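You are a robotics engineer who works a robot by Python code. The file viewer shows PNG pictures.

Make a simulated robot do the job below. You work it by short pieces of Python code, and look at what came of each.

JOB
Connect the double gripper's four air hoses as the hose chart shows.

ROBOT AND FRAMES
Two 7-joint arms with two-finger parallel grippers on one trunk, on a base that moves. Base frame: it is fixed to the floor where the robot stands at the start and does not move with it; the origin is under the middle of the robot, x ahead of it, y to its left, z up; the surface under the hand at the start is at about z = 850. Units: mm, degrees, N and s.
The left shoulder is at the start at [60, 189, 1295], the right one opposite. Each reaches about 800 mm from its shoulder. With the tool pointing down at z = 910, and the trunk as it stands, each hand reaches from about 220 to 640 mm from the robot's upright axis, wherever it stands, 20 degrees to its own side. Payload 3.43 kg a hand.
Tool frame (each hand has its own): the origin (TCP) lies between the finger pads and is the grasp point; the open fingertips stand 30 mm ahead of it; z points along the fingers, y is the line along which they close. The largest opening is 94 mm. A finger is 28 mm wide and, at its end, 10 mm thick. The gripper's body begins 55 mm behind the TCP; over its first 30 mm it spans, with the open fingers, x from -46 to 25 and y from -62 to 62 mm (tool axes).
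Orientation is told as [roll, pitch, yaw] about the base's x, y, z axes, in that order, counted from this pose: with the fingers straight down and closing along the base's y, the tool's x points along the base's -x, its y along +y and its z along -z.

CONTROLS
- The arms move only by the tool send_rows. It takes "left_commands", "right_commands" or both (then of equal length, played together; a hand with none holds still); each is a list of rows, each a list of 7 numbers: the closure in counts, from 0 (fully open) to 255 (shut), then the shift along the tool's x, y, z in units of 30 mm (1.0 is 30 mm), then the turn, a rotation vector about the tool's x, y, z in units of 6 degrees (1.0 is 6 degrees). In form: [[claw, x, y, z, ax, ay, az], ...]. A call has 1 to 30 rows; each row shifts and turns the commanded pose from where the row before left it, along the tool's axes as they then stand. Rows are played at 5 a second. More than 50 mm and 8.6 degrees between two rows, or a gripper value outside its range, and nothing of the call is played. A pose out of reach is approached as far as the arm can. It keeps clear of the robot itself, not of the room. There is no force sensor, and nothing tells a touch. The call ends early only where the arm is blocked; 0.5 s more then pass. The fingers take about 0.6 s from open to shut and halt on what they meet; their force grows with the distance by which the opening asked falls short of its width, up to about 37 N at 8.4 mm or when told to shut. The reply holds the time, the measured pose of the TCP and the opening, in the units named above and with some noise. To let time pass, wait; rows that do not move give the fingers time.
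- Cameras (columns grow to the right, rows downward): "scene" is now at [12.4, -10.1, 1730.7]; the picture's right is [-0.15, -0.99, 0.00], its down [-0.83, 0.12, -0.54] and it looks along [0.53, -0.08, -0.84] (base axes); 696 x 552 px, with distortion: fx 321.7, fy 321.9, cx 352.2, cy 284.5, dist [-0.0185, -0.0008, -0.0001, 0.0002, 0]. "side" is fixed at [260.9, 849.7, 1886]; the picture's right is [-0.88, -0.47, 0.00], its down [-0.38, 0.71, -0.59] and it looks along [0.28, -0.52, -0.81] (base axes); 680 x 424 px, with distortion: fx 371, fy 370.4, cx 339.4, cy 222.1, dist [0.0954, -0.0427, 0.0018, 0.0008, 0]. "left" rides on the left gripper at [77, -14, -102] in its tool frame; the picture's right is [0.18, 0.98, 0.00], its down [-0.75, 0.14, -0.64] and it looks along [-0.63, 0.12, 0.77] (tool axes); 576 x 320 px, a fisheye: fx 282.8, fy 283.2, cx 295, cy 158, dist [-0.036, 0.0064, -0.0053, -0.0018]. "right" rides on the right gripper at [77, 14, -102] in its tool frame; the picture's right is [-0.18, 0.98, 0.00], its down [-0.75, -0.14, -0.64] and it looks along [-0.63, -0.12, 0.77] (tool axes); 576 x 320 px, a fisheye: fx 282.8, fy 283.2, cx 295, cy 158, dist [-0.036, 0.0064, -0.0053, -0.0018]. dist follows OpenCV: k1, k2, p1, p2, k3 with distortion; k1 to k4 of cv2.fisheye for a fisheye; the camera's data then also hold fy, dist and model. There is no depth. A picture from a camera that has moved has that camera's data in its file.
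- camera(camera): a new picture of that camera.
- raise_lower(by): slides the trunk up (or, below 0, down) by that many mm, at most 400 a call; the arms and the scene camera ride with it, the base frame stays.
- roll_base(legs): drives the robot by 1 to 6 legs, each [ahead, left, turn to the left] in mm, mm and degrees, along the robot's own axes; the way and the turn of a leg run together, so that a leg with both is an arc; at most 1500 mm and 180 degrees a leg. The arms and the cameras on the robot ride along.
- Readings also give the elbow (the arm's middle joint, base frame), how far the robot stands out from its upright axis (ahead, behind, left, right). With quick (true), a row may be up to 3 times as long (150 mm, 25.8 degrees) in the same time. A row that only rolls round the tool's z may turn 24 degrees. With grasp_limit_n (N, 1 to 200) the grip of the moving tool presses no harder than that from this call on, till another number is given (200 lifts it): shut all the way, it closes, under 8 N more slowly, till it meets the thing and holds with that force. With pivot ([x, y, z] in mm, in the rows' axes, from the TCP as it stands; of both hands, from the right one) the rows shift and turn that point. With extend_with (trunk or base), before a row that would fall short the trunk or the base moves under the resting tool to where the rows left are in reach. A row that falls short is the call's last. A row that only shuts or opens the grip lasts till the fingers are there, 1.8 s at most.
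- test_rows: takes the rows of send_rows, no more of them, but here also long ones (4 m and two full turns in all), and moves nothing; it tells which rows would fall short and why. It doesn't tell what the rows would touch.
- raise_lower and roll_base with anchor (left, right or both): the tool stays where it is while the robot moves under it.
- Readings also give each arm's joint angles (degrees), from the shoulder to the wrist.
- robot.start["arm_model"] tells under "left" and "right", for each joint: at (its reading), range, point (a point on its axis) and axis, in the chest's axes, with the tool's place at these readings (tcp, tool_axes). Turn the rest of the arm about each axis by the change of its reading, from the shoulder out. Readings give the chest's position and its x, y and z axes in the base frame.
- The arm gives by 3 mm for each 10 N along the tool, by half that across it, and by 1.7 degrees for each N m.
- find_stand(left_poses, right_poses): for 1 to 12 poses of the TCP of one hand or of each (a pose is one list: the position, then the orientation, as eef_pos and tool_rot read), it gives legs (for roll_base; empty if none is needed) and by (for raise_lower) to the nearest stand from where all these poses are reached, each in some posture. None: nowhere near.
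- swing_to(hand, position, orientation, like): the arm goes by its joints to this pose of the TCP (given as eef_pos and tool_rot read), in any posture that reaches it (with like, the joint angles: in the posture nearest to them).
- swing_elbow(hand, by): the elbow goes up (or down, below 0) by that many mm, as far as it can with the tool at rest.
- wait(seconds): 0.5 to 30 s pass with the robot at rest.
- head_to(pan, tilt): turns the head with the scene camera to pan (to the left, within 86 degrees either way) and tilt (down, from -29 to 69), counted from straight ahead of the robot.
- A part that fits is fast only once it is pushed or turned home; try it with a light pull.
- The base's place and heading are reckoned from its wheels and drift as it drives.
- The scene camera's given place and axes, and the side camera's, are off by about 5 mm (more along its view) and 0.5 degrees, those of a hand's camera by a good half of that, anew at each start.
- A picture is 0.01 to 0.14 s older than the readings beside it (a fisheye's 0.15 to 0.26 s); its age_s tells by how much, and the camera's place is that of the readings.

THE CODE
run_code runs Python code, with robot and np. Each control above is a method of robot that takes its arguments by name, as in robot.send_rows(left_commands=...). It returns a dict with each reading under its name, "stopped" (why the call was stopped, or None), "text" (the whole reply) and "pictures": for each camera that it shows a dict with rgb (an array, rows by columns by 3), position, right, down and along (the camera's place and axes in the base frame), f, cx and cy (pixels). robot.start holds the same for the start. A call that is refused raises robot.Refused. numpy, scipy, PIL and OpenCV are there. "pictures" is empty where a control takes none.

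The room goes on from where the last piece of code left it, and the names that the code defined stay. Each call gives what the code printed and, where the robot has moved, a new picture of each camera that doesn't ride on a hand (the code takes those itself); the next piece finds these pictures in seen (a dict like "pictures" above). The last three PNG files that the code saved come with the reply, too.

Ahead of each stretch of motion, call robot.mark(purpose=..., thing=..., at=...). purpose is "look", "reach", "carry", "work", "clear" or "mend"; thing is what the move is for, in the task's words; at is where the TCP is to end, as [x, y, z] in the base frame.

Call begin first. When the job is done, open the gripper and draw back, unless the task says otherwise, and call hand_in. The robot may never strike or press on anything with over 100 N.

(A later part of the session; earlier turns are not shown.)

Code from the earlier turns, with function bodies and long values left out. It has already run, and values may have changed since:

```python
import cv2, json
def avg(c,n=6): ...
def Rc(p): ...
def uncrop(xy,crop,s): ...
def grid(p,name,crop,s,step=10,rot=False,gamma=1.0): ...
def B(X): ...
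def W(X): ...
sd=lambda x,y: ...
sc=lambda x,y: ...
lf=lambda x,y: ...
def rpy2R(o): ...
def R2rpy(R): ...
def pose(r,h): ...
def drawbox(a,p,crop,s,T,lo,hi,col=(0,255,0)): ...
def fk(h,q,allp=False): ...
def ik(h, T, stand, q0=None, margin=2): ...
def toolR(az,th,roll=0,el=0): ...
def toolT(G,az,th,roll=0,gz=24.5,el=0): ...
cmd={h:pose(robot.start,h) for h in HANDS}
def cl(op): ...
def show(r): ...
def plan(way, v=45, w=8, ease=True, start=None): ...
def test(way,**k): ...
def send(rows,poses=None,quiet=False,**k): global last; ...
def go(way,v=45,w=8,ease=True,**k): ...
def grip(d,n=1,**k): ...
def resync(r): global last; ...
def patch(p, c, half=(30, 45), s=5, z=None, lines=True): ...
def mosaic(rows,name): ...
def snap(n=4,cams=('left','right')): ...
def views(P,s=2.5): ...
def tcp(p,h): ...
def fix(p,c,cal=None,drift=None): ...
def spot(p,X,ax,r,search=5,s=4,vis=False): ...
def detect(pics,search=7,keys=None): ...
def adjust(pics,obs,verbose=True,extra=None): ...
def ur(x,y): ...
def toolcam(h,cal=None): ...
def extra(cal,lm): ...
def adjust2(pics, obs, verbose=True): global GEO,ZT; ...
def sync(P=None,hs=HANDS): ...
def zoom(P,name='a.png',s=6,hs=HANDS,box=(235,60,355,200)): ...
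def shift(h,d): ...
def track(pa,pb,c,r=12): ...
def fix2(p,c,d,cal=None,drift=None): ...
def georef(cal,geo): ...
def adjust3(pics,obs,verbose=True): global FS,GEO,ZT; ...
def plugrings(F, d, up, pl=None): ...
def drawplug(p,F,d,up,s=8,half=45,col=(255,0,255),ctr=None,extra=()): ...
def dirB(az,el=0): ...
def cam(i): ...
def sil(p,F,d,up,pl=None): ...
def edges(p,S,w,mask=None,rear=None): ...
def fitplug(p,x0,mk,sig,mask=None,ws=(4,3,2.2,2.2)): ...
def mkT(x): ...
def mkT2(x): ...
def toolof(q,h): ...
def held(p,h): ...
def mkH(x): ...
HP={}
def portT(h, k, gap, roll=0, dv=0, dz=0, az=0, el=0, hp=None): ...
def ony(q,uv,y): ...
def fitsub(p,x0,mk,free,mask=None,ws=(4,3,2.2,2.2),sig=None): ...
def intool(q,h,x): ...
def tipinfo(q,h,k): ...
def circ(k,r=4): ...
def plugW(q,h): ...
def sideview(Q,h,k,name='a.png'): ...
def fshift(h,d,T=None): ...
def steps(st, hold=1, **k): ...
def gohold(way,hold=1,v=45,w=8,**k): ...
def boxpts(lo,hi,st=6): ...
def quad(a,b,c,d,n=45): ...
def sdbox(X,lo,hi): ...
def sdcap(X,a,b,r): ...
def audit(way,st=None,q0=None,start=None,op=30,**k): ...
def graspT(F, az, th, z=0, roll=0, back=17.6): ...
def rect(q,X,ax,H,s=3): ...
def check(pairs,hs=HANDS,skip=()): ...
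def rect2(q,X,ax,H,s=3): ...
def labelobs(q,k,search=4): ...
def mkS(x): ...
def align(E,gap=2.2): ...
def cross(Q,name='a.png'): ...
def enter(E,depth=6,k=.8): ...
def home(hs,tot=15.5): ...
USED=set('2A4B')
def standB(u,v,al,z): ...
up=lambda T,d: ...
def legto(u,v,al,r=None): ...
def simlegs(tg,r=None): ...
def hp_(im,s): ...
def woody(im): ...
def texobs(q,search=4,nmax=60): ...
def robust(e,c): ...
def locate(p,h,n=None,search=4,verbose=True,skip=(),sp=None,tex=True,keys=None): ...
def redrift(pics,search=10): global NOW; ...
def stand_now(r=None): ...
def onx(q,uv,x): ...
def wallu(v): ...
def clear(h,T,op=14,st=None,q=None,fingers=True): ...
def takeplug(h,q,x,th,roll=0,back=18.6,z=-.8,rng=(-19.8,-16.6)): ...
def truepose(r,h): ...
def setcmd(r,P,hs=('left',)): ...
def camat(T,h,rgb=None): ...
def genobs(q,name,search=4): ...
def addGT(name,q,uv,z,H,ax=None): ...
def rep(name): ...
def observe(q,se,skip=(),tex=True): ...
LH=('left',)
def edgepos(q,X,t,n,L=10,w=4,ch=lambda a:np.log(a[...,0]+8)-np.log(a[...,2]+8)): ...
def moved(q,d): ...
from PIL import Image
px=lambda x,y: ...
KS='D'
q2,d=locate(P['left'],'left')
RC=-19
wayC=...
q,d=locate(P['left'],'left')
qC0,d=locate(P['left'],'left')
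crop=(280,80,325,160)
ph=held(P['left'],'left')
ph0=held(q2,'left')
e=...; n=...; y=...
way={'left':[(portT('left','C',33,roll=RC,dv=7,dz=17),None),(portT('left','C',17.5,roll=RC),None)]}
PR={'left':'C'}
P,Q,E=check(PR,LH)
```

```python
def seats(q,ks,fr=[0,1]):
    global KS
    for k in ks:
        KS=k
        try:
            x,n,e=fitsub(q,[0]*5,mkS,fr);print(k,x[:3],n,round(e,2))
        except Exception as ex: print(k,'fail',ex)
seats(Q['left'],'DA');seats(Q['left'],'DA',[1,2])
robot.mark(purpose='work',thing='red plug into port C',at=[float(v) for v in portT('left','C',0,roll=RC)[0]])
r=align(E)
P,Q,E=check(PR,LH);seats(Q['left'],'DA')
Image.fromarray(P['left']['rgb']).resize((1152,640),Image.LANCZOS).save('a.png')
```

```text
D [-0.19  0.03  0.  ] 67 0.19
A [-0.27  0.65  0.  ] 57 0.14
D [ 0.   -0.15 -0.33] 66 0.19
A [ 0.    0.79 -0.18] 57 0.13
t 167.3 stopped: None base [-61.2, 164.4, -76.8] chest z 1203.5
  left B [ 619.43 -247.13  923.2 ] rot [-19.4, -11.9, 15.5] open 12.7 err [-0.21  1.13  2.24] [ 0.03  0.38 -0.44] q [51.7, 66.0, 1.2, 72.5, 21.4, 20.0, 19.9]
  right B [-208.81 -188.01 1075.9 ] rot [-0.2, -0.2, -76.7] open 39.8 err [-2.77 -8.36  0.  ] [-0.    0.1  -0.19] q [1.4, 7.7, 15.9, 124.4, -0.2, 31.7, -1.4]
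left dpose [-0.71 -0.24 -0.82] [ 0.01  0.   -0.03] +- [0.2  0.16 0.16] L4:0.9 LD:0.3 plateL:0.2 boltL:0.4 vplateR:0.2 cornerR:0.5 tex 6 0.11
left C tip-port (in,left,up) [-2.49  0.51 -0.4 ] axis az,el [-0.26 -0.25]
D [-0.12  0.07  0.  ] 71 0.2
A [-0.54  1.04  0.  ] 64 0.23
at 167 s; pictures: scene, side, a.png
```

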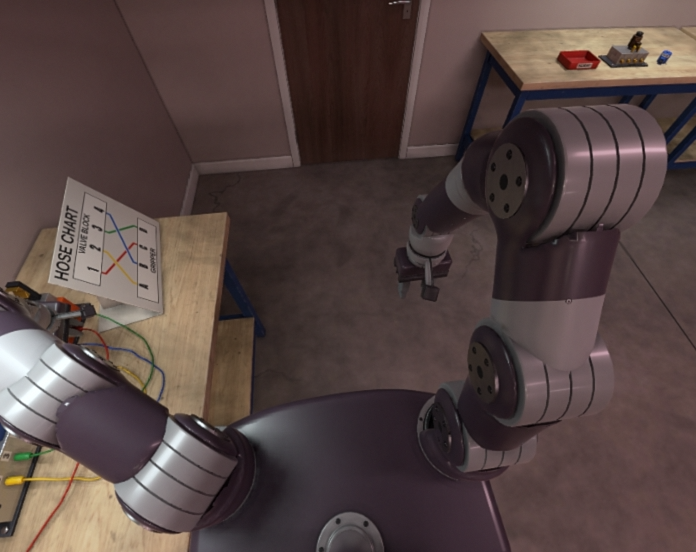

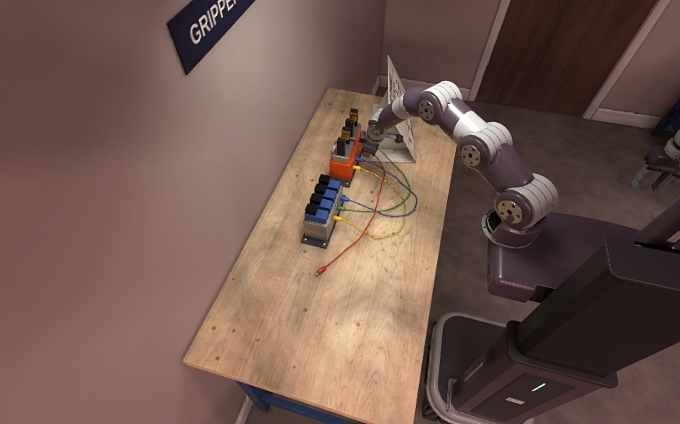

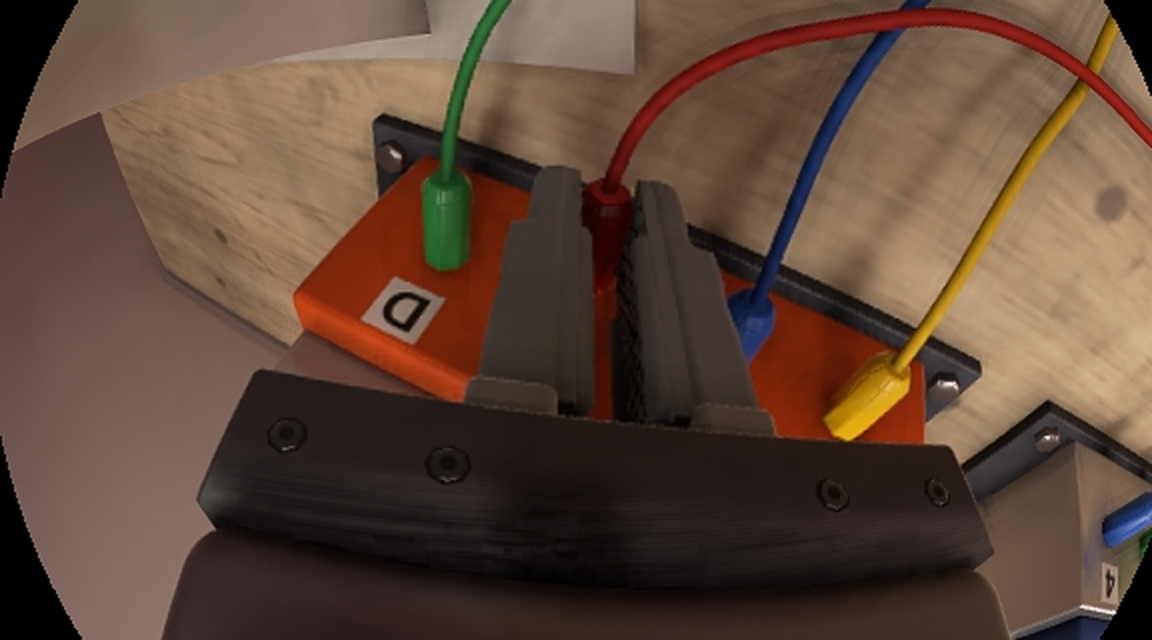

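```python
r=enter({'left':np.array([-2.4,0.25,-0.65])})
P,Q,E=check(PR,LH);seats(Q['left'],'DA')
print(B(cmd['left'][0])-B(toolof(Q['left'],'left')[0]))
Image.fromarray(P['left']['rgb']).resize((1152,640),Image.LANCZOS).save('a.png')
Image.fromarray(drawplug(held(P['left'],'left'),*mkH(HP['left']))).save('b.png')
```

```text
t 168.8 stopped: None base [-61.3, 164.3, -76.8] chest z 1203.5
  left B [ 626.12 -248.33  923.3 ] rot [-19.4, -12.0, 15.6] open 12.7 err [-1.92  0.03  1.82] [ 0.04  0.28 -0.34] q [52.1, 67.1, 0.6, 70.8, 20.5, 21.2, 20.6]
  right B [-209.34 -188.11 1075.7 ] rot [-0.2, -0.2, -76.7] open 39.8 err [-3.29 -8.46 -0.2 ] [-0.    0.1  -0.19] q [1.3, 7.7, 15.9, 124.4, -0.3, 31.7, -1.3]
left dpose [ 0.16  0.09 -0.84] [-0.01 -0.   -0.12] +- [0.21 0.18 0.16] LD:0.5 plateL:0.0 boltL:0.4 vplateR:0.4 cornerR:0.3 tex 6 0.44
left C tip-port (in,left,up) [ 3.57  0.08 -0.26] axis az,el [-0.36 -0.21]
D [-0.37 -0.13  0.  ] 74 0.28
A [-0.39  1.    0.  ] 54 0.13
[ 2.11 -1.8  -2.14]
at 169 s; pictures: scene, side, a.png, b.png
```

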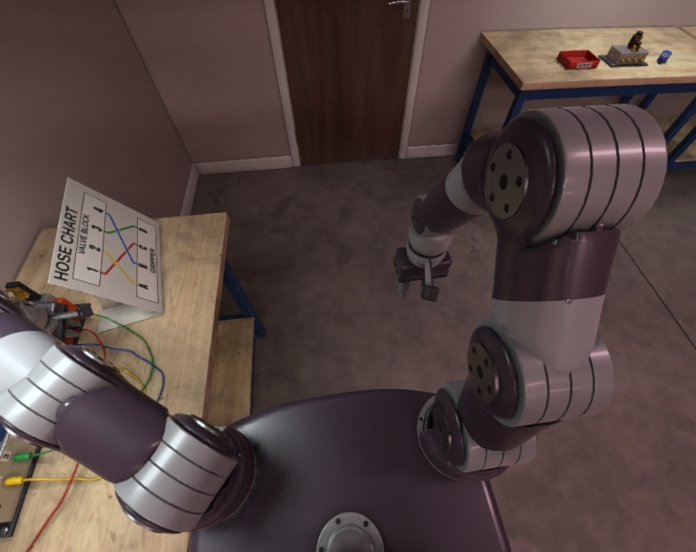

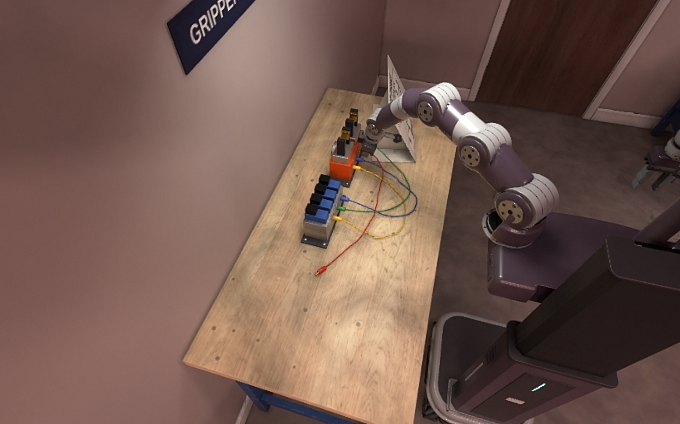

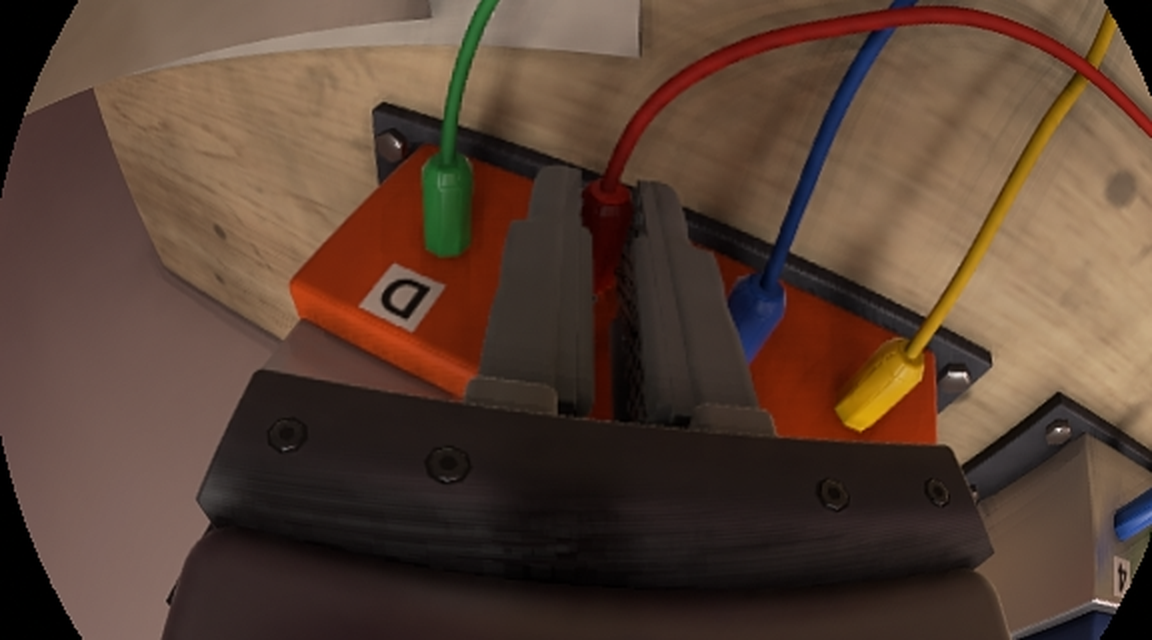

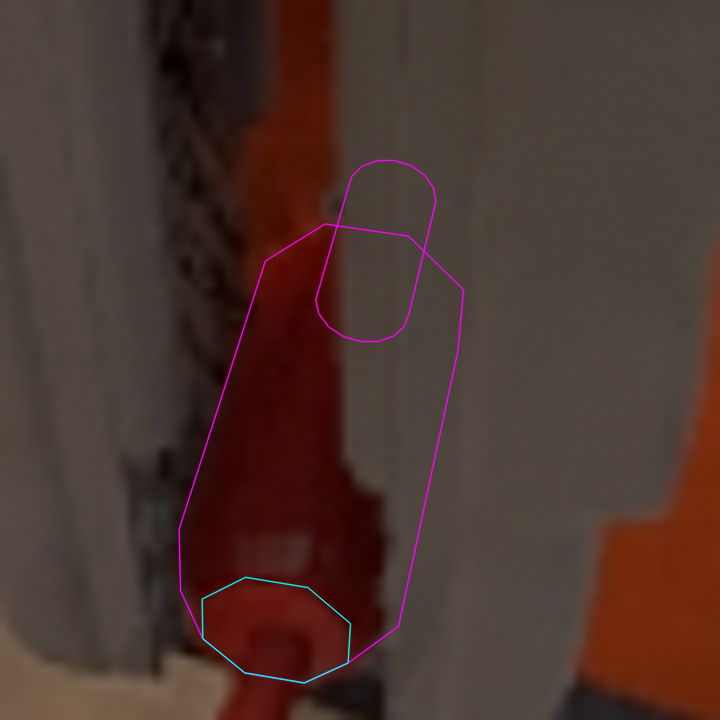

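```python
r=home(LH,16.5)
P,Q,E=check(PR,LH);seats(Q['left'],'DA')
print(B(cmd['left'][0])-B(toolof(Q['left'],'left')[0]))
Image.fromarray(P['left']['rgb']).resize((1152,640),Image.LANCZOS).save('a.png')
Image.fromarray(drawplug(held(P['left'],'left'),*mkH(HP['left']))).save('b.png')
```

```text
t 170.4 stopped: None base [-61.4, 164.4, -76.8] chest z 1203.6
  left B [ 634.38 -249.84  924.5 ] rot [-19.1, -11.1, 15.2] open 12.7 err [-10.15  -1.66   1.92] [ 0.26  1.2  -0.67] q [53.1, 70.0, -0.9, 66.5, 19.5, 25.2, 21.0]
  right B [-211.81 -188.24 1074.6 ] rot [0.0, -0.2, -76.8] open 39.8 err [-5.77 -8.59 -1.3 ] [ 0.   -0.1  -0.29] q [1.3, 7.7, 15.9, 124.4, -0.3, 31.7, -1.3]
left dpose [ 0.34 -0.22 -0.33] [ 0.02 -0.06  0.01] +- [0.21 0.15 0.16] LD:0.1 plateL:0.2 boltL:0.5 cornerR:0.7 tex 6 0.46
left C tip-port (in,left,up) [12.3   0.25 -0.27] axis az,el [-0.54 -1.15]
D [-0.39  0.2   0.  ] 77 0.21
A [-0.47  1.19  0.  ] 61 0.15
[ 9.47 -1.94 -1.64]
at 170 s; pictures: scene, side, a.png, b.png
```

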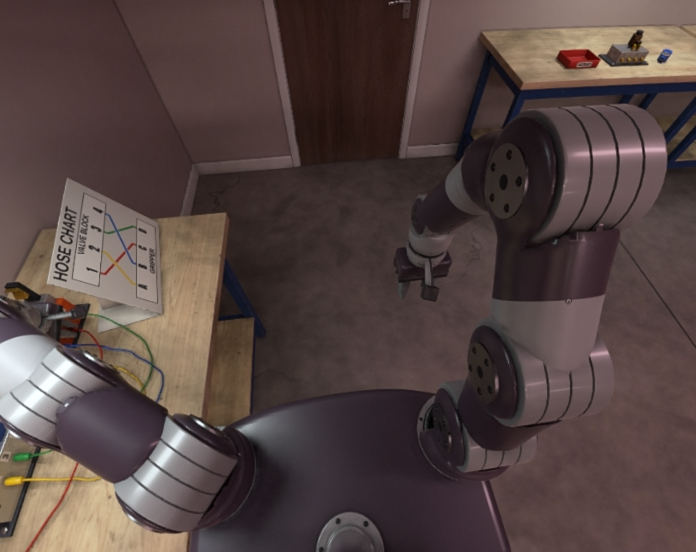

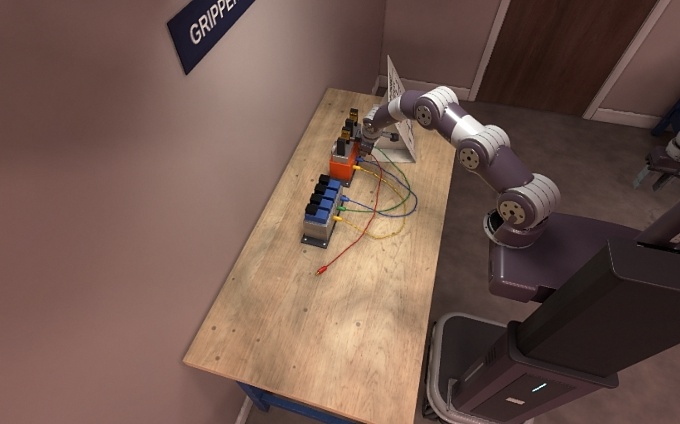

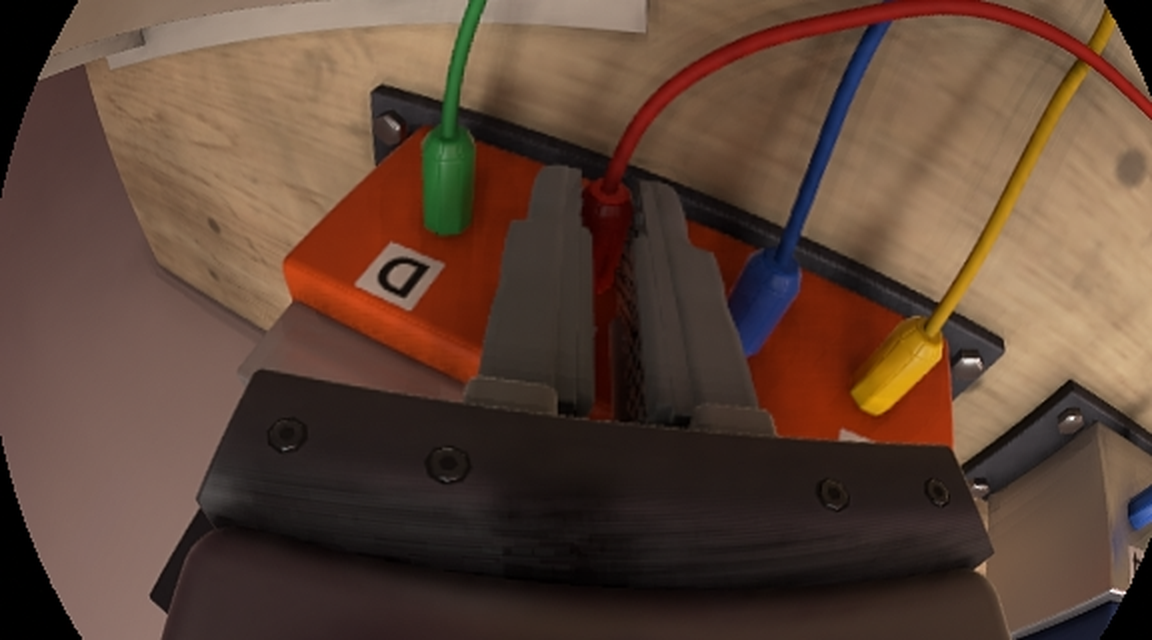

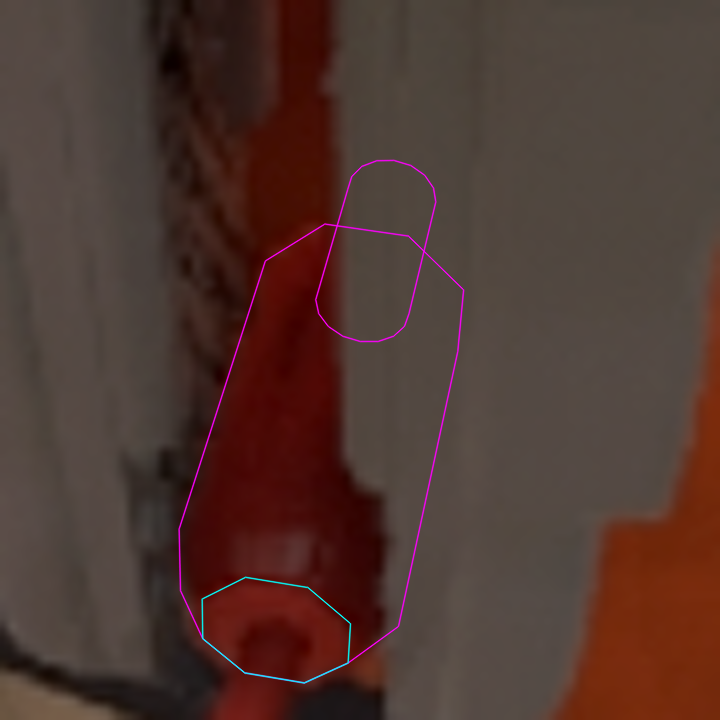

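```python
e0=E['left'][0]
r=steps({'left':[(fshift('left',[1.8,0,0]),None)]},hold=2)
P,Q,E=check(PR,LH);e1=E['left'][0]
lag=B(cmd['left'][0])-B(toolof(Q['left'],'left')[0]);print(lag)
if e1-e0<.45:
    bk=lag[0]+2.4
    robot.mark(purpose='work',thing='light pull on the red plug in port C',at=[float(v) for v in fshift('left',[-bk,0,0])[0]])
    r=steps({'left':[(fshift('left',[-bk*f,0.3*f,-.3*f]),None) for f in (.4,.8,1)]},hold=2)
    P,Q,E=check(PR,LH)
    print(E, B(cmd['left'][0])-B(toolof(Q['left'],'left')[0]))
s=avg('side',6);cs=dict(cam(4));cs['rgb']=s['rgb']
Image.fromarray(patch(cs,(610,240,856.9),half=(70,90),s=6)).save('a.png')
```

```text
t 171.1 stopped: None base [-61.3, 164.4, -76.8] chest z 1203.3
  left B [ 634.38 -249.84  924.6 ] rot [-19.1, -10.9, 15.2] open 12.7 err [-11.95  -1.68   2.02] [ 0.24  1.4  -0.68] q [53.1, 70.3, -1.1, 66.0, 19.3, 25.7, 21.2]
  right B [-211.81 -187.73 1074.6 ] rot [0.0, -0.2, -76.8] open 39.8 err [-5.77 -8.08 -1.3 ] [ 0.   -0.1  -0.29] q [1.3, 7.7, 15.9, 124.4, -0.3, 31.7, -1.3]
left dpose [ 0.4   0.7  -0.15] [-0.01 -0.05  0.04] +- [0.21 0.15 0.16] LD:0.1 plateL:0.3 boltL:0.3 cornerR:0.5 tex 6 0.42
left C tip-port (in,left,up) [12.31  0.22 -0.28] axis az,el [-0.58 -1.23]
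[11.22 -1.88 -1.68]
t 172.2 stopped: None base [-61.0, 164.4, -76.7] chest z 1202.1
  left B [ 633.81 -248.6   923.3 ] rot [-19.5, -12.1, 15.6] open 12.7 err [ 1.09 -0.59  1.02] [-0.05  0.18 -0.36] q [52.5, 68.0, 0.2, 69.0, 19.7, 22.1, 21.1]
  right B [-208.31 -186.99 1075.3 ] rot [-0.2, -0.2, -76.6] open 39.8 err [-2.26 -7.34 -0.6 ] [-0.    0.1  -0.09] q [1.4, 7.6, 15.9, 124.5, -0.2, 31.7, -1.4]
left dpose [-0.47  1.02  0.5 ] [ 0.01 -0.02  0.04] +- [0.2  0.15 0.14] LD:0.1 plateL:0.0 boltL:0.6 vplateR:0.6 cornerR:0.4 tex 5 0.23
left C tip-port (in,left,up) [12.18  0.31 -0.15] axis az,el [-0.09 -0.01]
{'left': array([12.18,  0.31, -0.15])} [-1.69 -1.67 -1.32]
at 172 s; pictures: scene, side, a.png
```

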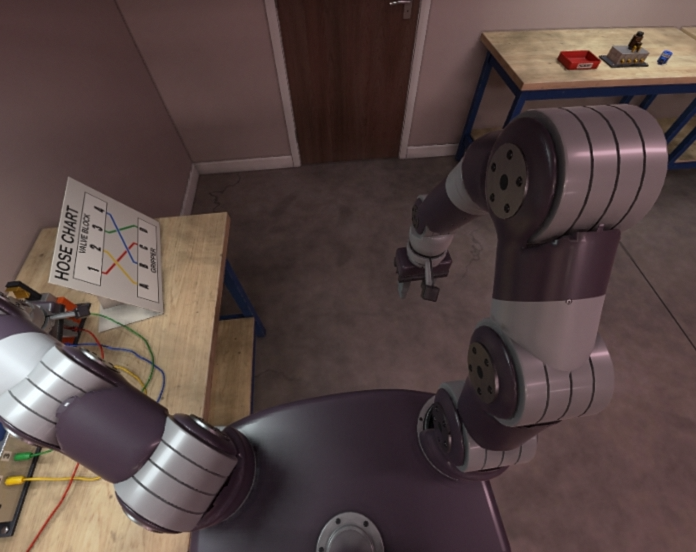

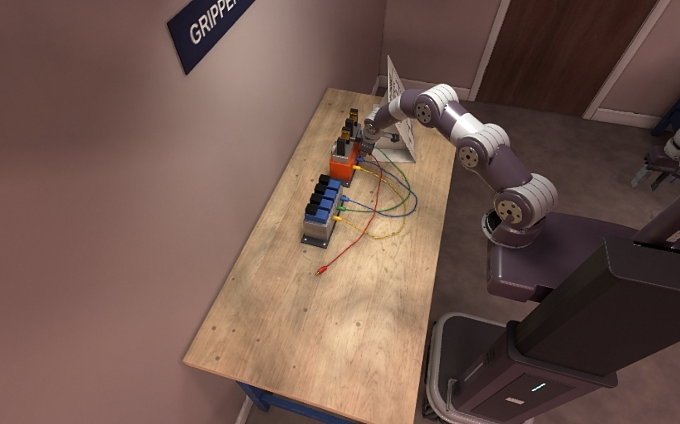

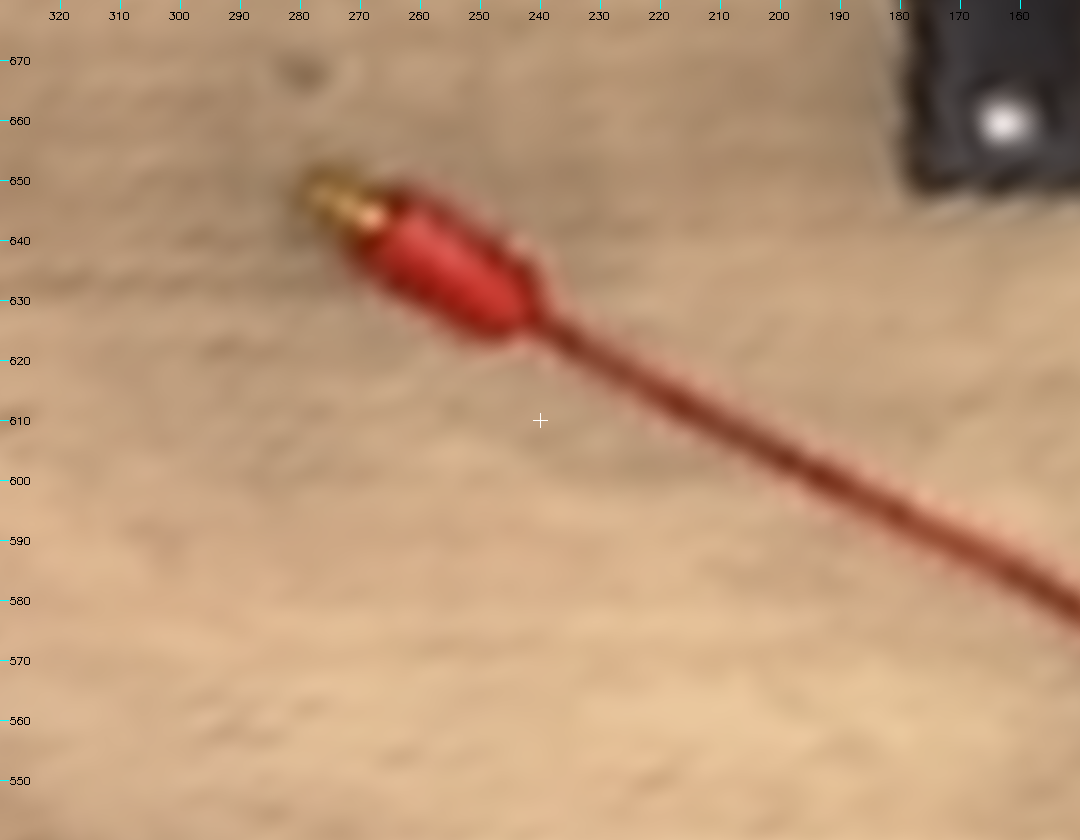

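```python
xt=np.array([642.5,266.5,856.9,60.])
T0=fshift('left',[1.6,0,0])
Ta=(T0[0]-T0[1][:,2]*22+W([-4,0,0]),T0[1])
Tb=portT('left','C',34,roll=RC,dv=34,dz=62)
Tg=graspT(xt[:2],xt[3],10,back=18.6)
wayT={'left':[(Ta,None),(Tb,30),(toolT((570,-80,1000),10,11,-10),30),(toolT((572,110,985),38,10,-2),30),(up(Tg,[-8,-14,62]),30),(up(Tg,[0,0,24]),30)]}
_=audit(wayT,start={'left':T0},op=28);test(wayT)
print(clear('left',Tg,30))
```

```text
left 15 rows {'chart': (31, 'housing', 1), 'valve': (44, 'f-', 10), 'orange': (10, 'f-', 0), 'wall': (229, 'housing', 14)} ik err 0.0 j6 [18. 26.] q end [ 99.  59.   6.  85. -18.  25.  64.]
15 rows; every row is in reach
{'valve': (40, 'housing'), 'wall': (229, 'housing')}
at 172 s; pictures: scene, side
```

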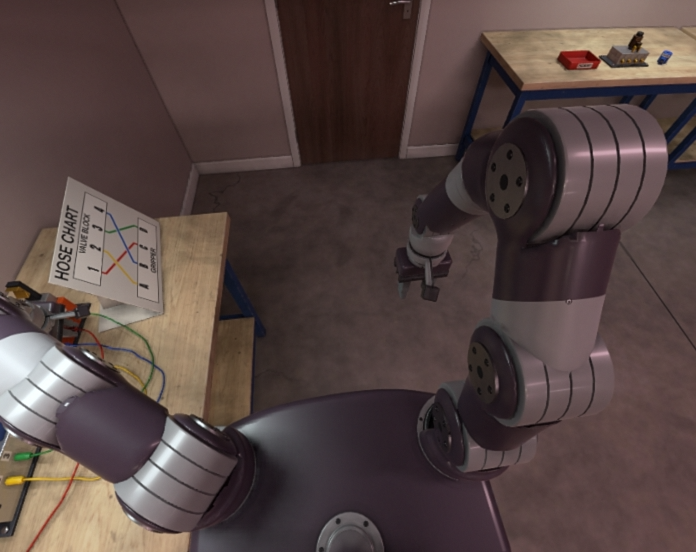

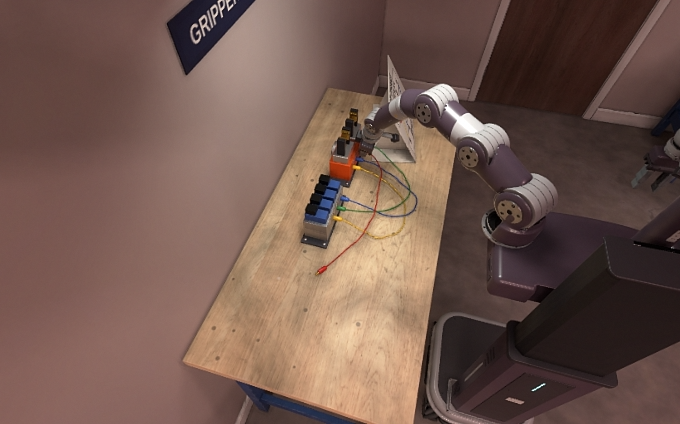

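```python
robot.mark(purpose='clear',thing='red plug in port C',at=[float(v) for v in Tb[0]])
r=steps({'left':[(T0,None),(T0,27)]},hold=1,quiet=True)
r=gohold({'left':wayT['left'][:2]},hold=1,v=32,quiet=True)
USED.add('C')
P=snap(cams=LH);pC=P['left'];qC,d=locate(pC,'left');seats(qC,'ABCD')
robot.mark(purpose='reach',thing='loose red plug',at=[float(v) for v in Tg[0]])
r=gohold({'left':wayT['left'][2:]},hold=2)
P=snap(cams=LH);q,d=locate(P['left'],'left')
for dv in (0,3,-3):
    x,n,e=fitsub(q,xt+np.array([dv*.5,dv*.87,0,0]),mkT,[0,1,3],ws=(8,6,4,3,2.2,2.2));print(x,n,round(e,2),intool(q,'left',x))
    if dv==0: x0_=x
x=x0_
Image.fromarray(pC['rgb']).resize((1152,640),Image.LANCZOS).save('c.png')
Image.fromarray(P['left']['rgb']).resize((1152,640),Image.LANCZOS).save('a.png')
Image.fromarray(drawplug(q,*mkT(x))).save('b.png')
```

```text
left dpose [ 1.64  1.1  -1.8 ] [-0.03 -0.06  0.11] +- [0.21 0.19 0.17] k1:0.2 k2:0.3 L2:0.1 L3:0.0 L4:0.1 LD:0.2 plateL:1.1 boltL:1.6 vplateR:1.0 cornerR:0.5 tex 7 0.3
A [-0.47  0.31  0.  ] 50 0.13
B [-0.03  0.22  0.  ] 48 0.11
C [-1.15 -0.19  0.  ] 37 0.24
D [-0.47  0.09  0.  ] 56 0.2
t 178.5 stopped: None base [-61.2, 164.4, -76.8] chest z 1203.1
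  left B [634.92 246.58 908.8 ] rot [0.2, -10.2, 71.0] open 29.6 err [ 3.89 -0.04  3.22] [0.27 0.07 0.04] q [100.3, 56.4, 9.3, 83.1, -17.9, 25.6, 63.4]
  right B [-209.76 -186.6  1076.4 ] rot [-0.2, -0.3, -76.7] open 39.8 err [-3.71 -6.95  0.5 ] [-0.1   0.1  -0.19] q [1.4, 7.8, 15.9, 124.3, -0.2, 31.7, -1.4]
left dpose [-0.46  0.75  0.42] [ 0.   -0.    0.02] +- [0.19 0.15 0.17] k4:0.1 k6:0.1 tex 23 0.19
[642.68 267.33 856.9   57.54] 93 0.12 [-9.82  0.75 54.04 10.08 -2.6 ]
[642.68 267.33 856.9   57.54] 93 0.12 [-9.82  0.75 54.04 10.08 -2.6 ]
[642.68 267.33 856.9   57.54] 93 0.12 [-9.82  0.75 54.04 10.08 -2.6 ]
at 179 s; pictures: scene, side, c.png, a.png, b.png
```

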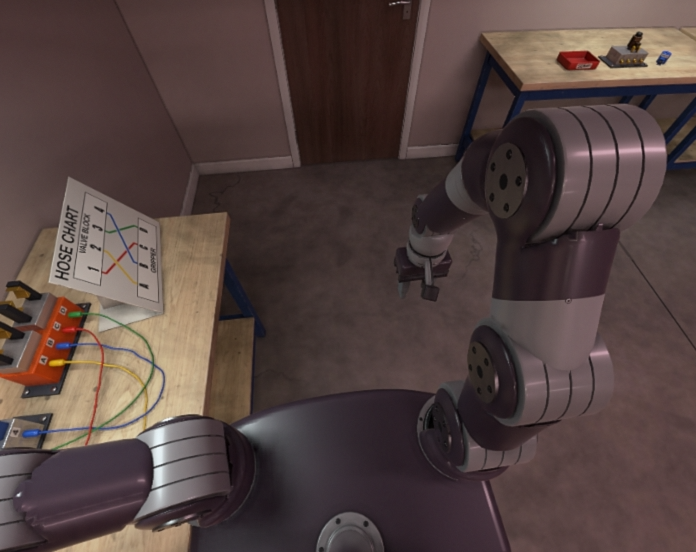

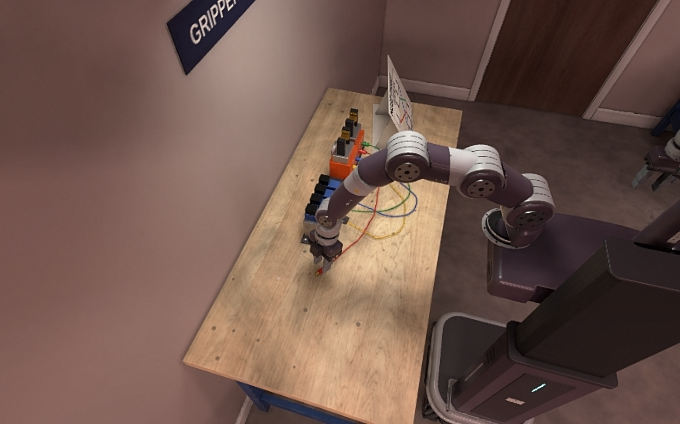

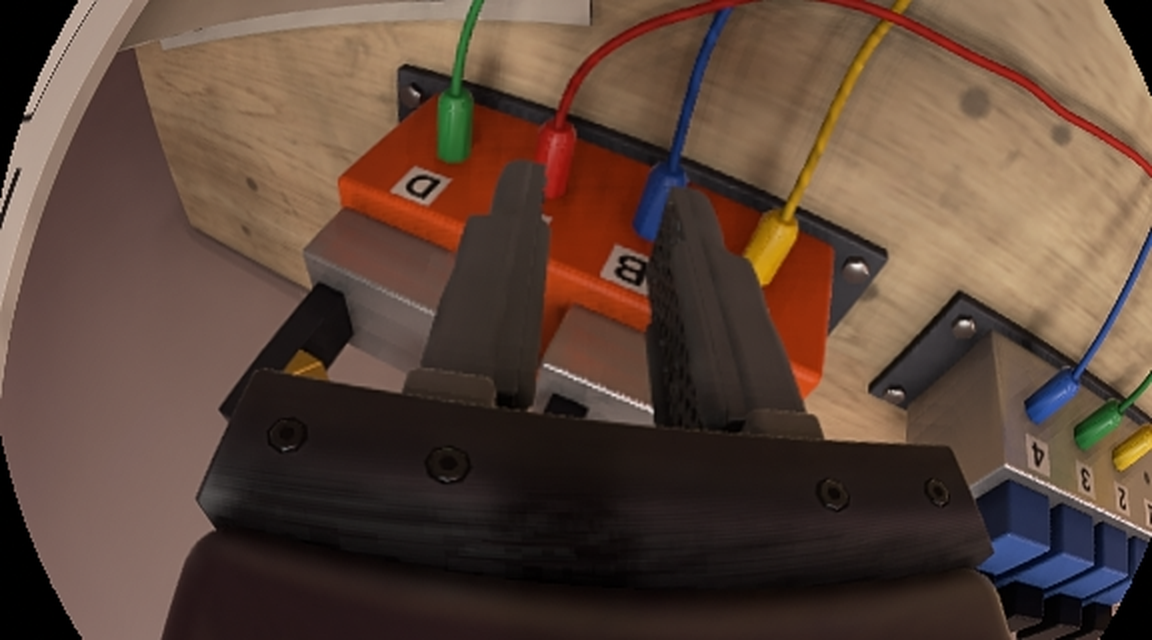

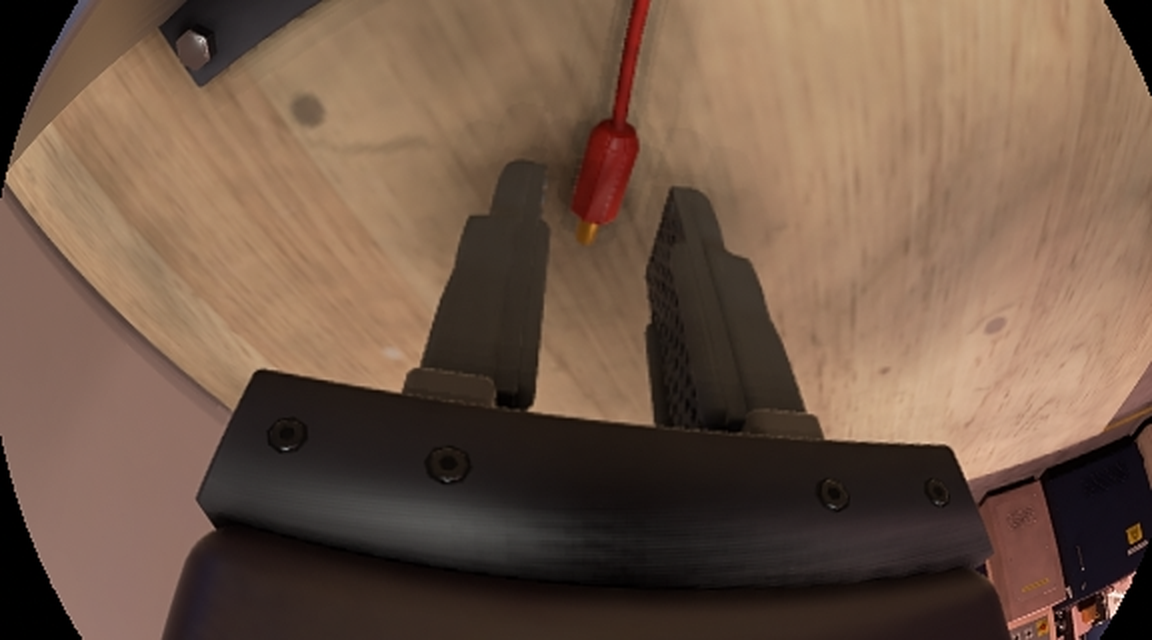

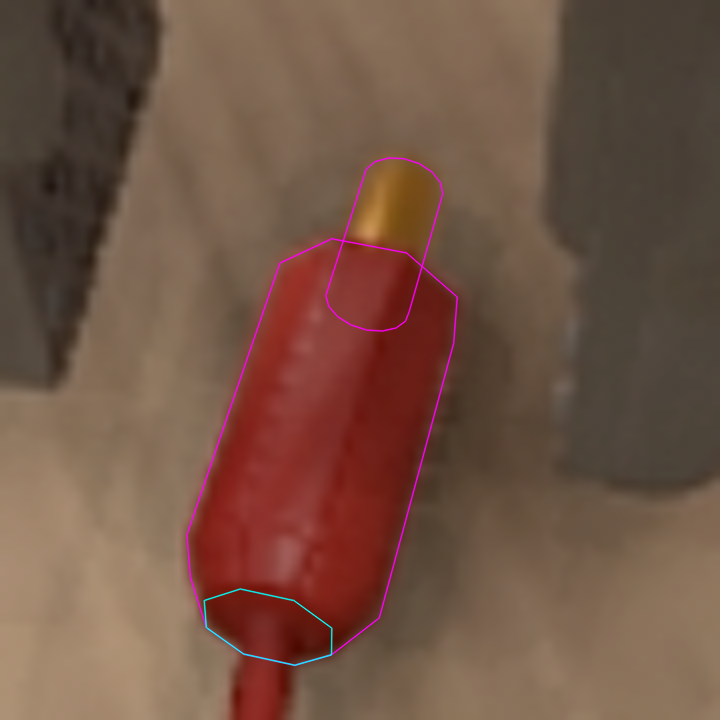

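```python
res=takeplug('left',q,x,10)
ims=[]
for k in 'DCB':
    KS=k;ims.append(cv2.resize(drawplug(qC,*mkS([-.3,0,0,0,0])),(500,500)))
mosaic([ims],'b.png')
```

```text
left dpose [0.13 0.2  0.56] [-0.01  0.03  0.01] +- [0.17 0.13 0.14] k4:0.2 k6:0.1 tex 16 0.26
[642.74 267.43 856.9   57.57] 80 0.28 tool [-19.42  -0.33  29.07   9.88   0.05] lag [-0.87 -0.7   1.43]
t 180.1 stopped: None base [-61.2, 164.4, -76.8] chest z 1203.1
  left B [629.43 244.59 880.8 ] rot [0.0, -9.7, 68.3] open 12.6 err [-0.93 -3.37  0.02] [-0.25  0.16 -0.24] q [100.5, 59.2, 10.6, 82.1, -18.3, 22.2, 61.4]
  right B [-209.88 -186.68 1076.3 ] rot [-0.2, -0.3, -76.7] open 39.8 err [-3.83 -7.03  0.4 ] [-0.1   0.1  -0.19] q [1.4, 7.8, 15.9, 124.3, -0.2, 31.7, -1.4]
left dpose [ 0.01 -0.    0.04] [-0.02  0.02 -0.05] +- [0.16 0.14 0.14] k4:0.2 k6:0.0 tex 18 0.25
closed [-19.69  -0.29  28.55   9.81   0.12] [629.42 247.14 881.68]
HP [-19.55   0.    28.81   9.85   0.  ]
at 180 s; pictures: scene, side, a.png, b.png
```

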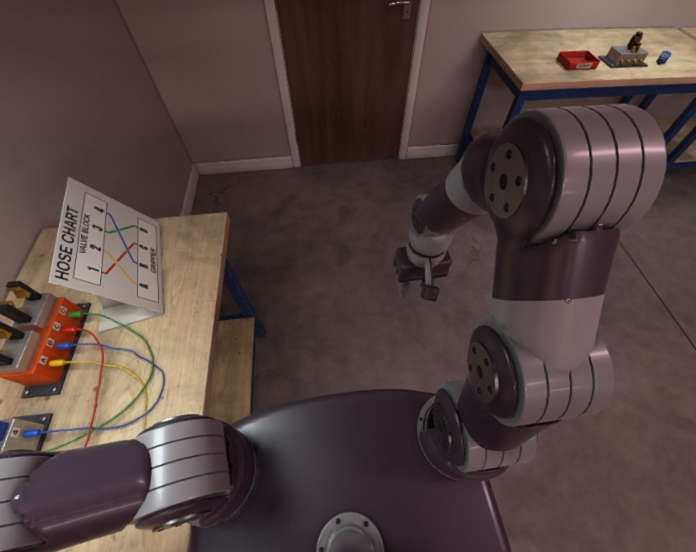

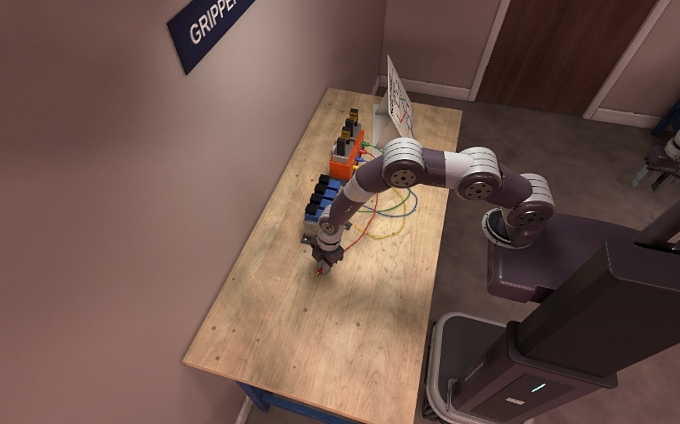

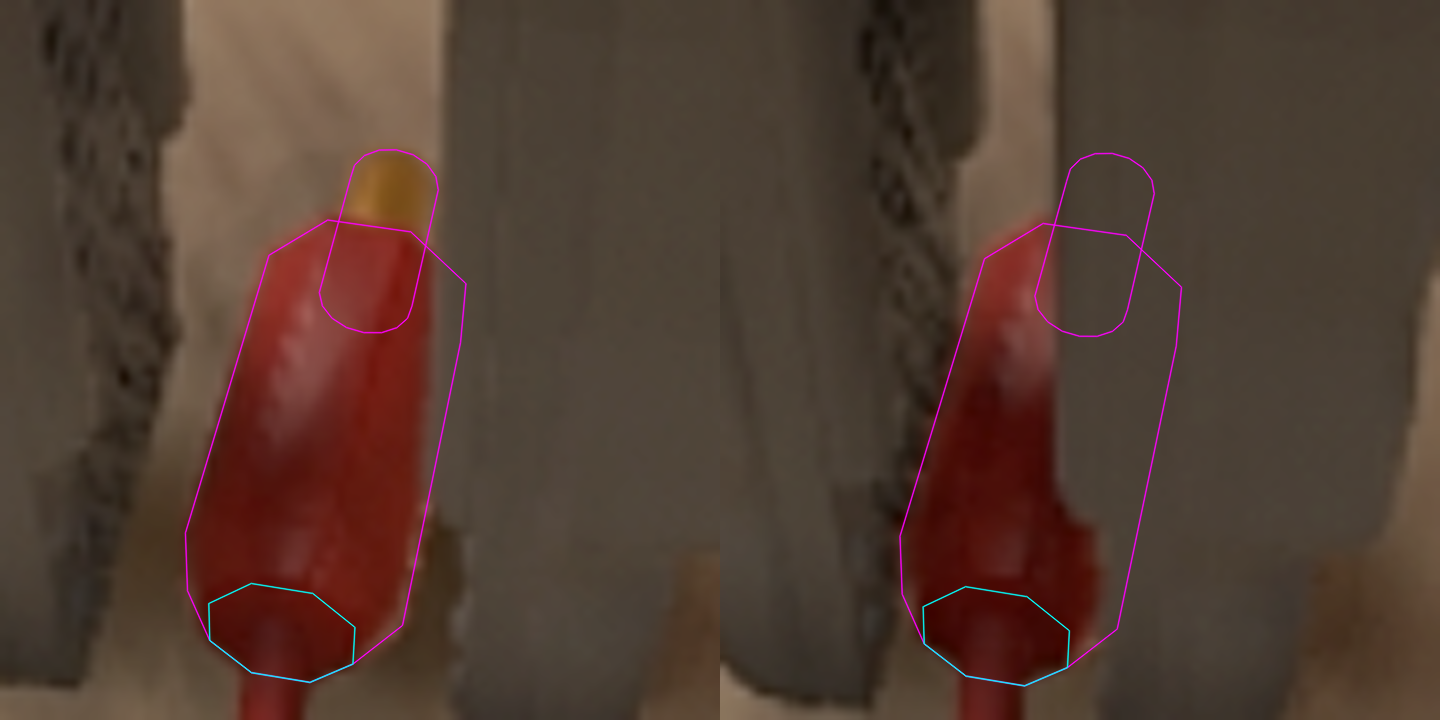

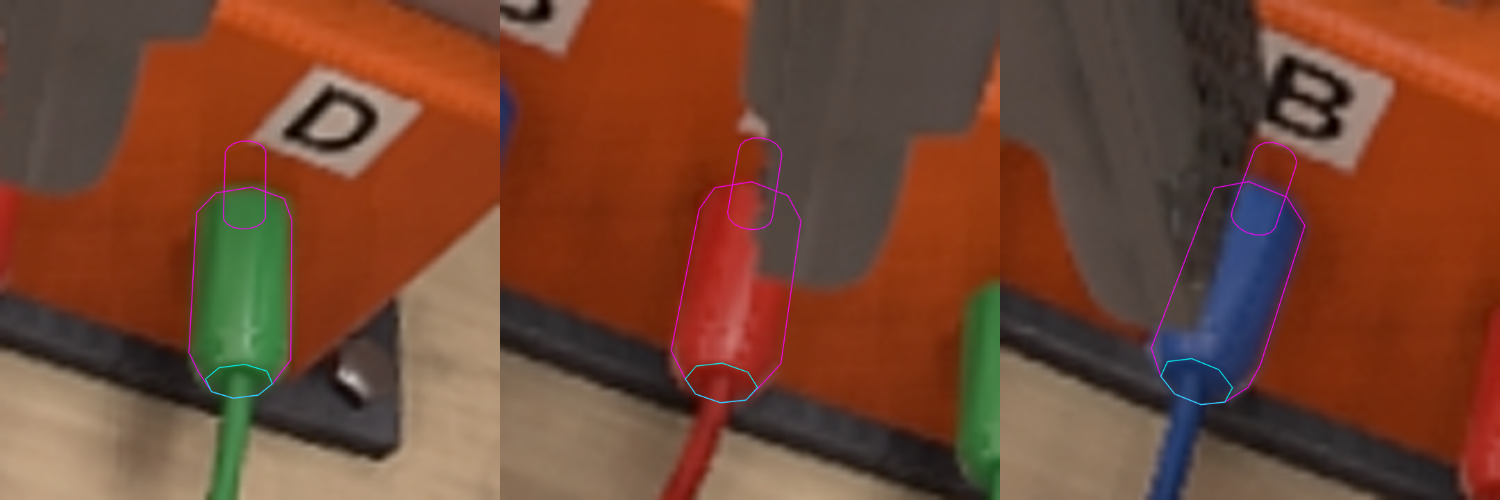

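```python
HP['left']=np.array([-19.5,0,28.05,9.9,0])
q2,x=res;cmd['left']=toolof(q2,'left')
Tp=portT('left','1',17.5)
way={'left':[(up(cmd['left'],[-7,-5,28]),None),(toolT((586,190,915),29,10),None),(portT('left','1',46,dz=8,dv=10,az=3),None),(Tp,None)]}
_=audit(way,op=13,v=36,w=7.5)
robot.mark(purpose='carry',thing='red plug to port 1',at=[float(v) for v in Tp[0]])
r=gohold(way,hold=2,v=36,w=7.5)
PR={'left':'1'}
P,Q,E=check(PR,LH);seats(Q['left'],'234')
Image.fromarray(P['left']['rgb']).resize((1152,640),Image.LANCZOS).save('a.png')
Image.fromarray(drawplug(held(P['left'],'left'),*mkH(HP['left']))).save('b.png')
```

```text
left 10 rows {'chart': (339, 'j6', 9), 'valve': (19, 'bump', 9), 'orange': (213, 'housing', 9), 'wall': (235, 'housing', 0)} ik err 0.0 j6 [10. 23.] q end [88. 50.  9. 98. -1. 14.  1.]
t 182.7 stopped: None base [-61.2, 164.4, -76.8] chest z 1203.1
  left B [609.42 119.1  924.5 ] rot [0.2, -10.1, 11.3] open 12.6 err [-2.5  -3.86 -0.15] [ 0.2  -0.2  -0.32] q [88.2, 48.5, 9.3, 99.4, -0.3, 12.6, 0.3]
  right B [-210.15 -187.04 1076.2 ] rot [-0.2, -0.2, -76.7] open 39.8 err [-4.1  -7.39  0.3 ] [-0.    0.1  -0.19] q [1.4, 7.8, 15.9, 124.3, -0.2, 31.7, -1.4]
left dpose [ 0.53  0.52 -1.15] [-0.02  0.03  0.03] +- [0.17 0.11 0.12] k5:0.2 k12:0.2 k13:0.1 k14:0.1 k16:0.2 L2:0.2 L3:0.1 L4:0.2 tex 24 0.12
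left 1 tip-port (in,left,up) [-5.71 -1.94 -0.59] axis az,el [-0.23  0.21]
2 [-0.6  -0.05  0.  ] 74 0.3
3 [ 0.45 -0.2   0.  ] 68 0.11
4 [0.34 0.08 0.  ] 64 0.09
at 183 s; pictures: scene, side, a.png, b.png
```

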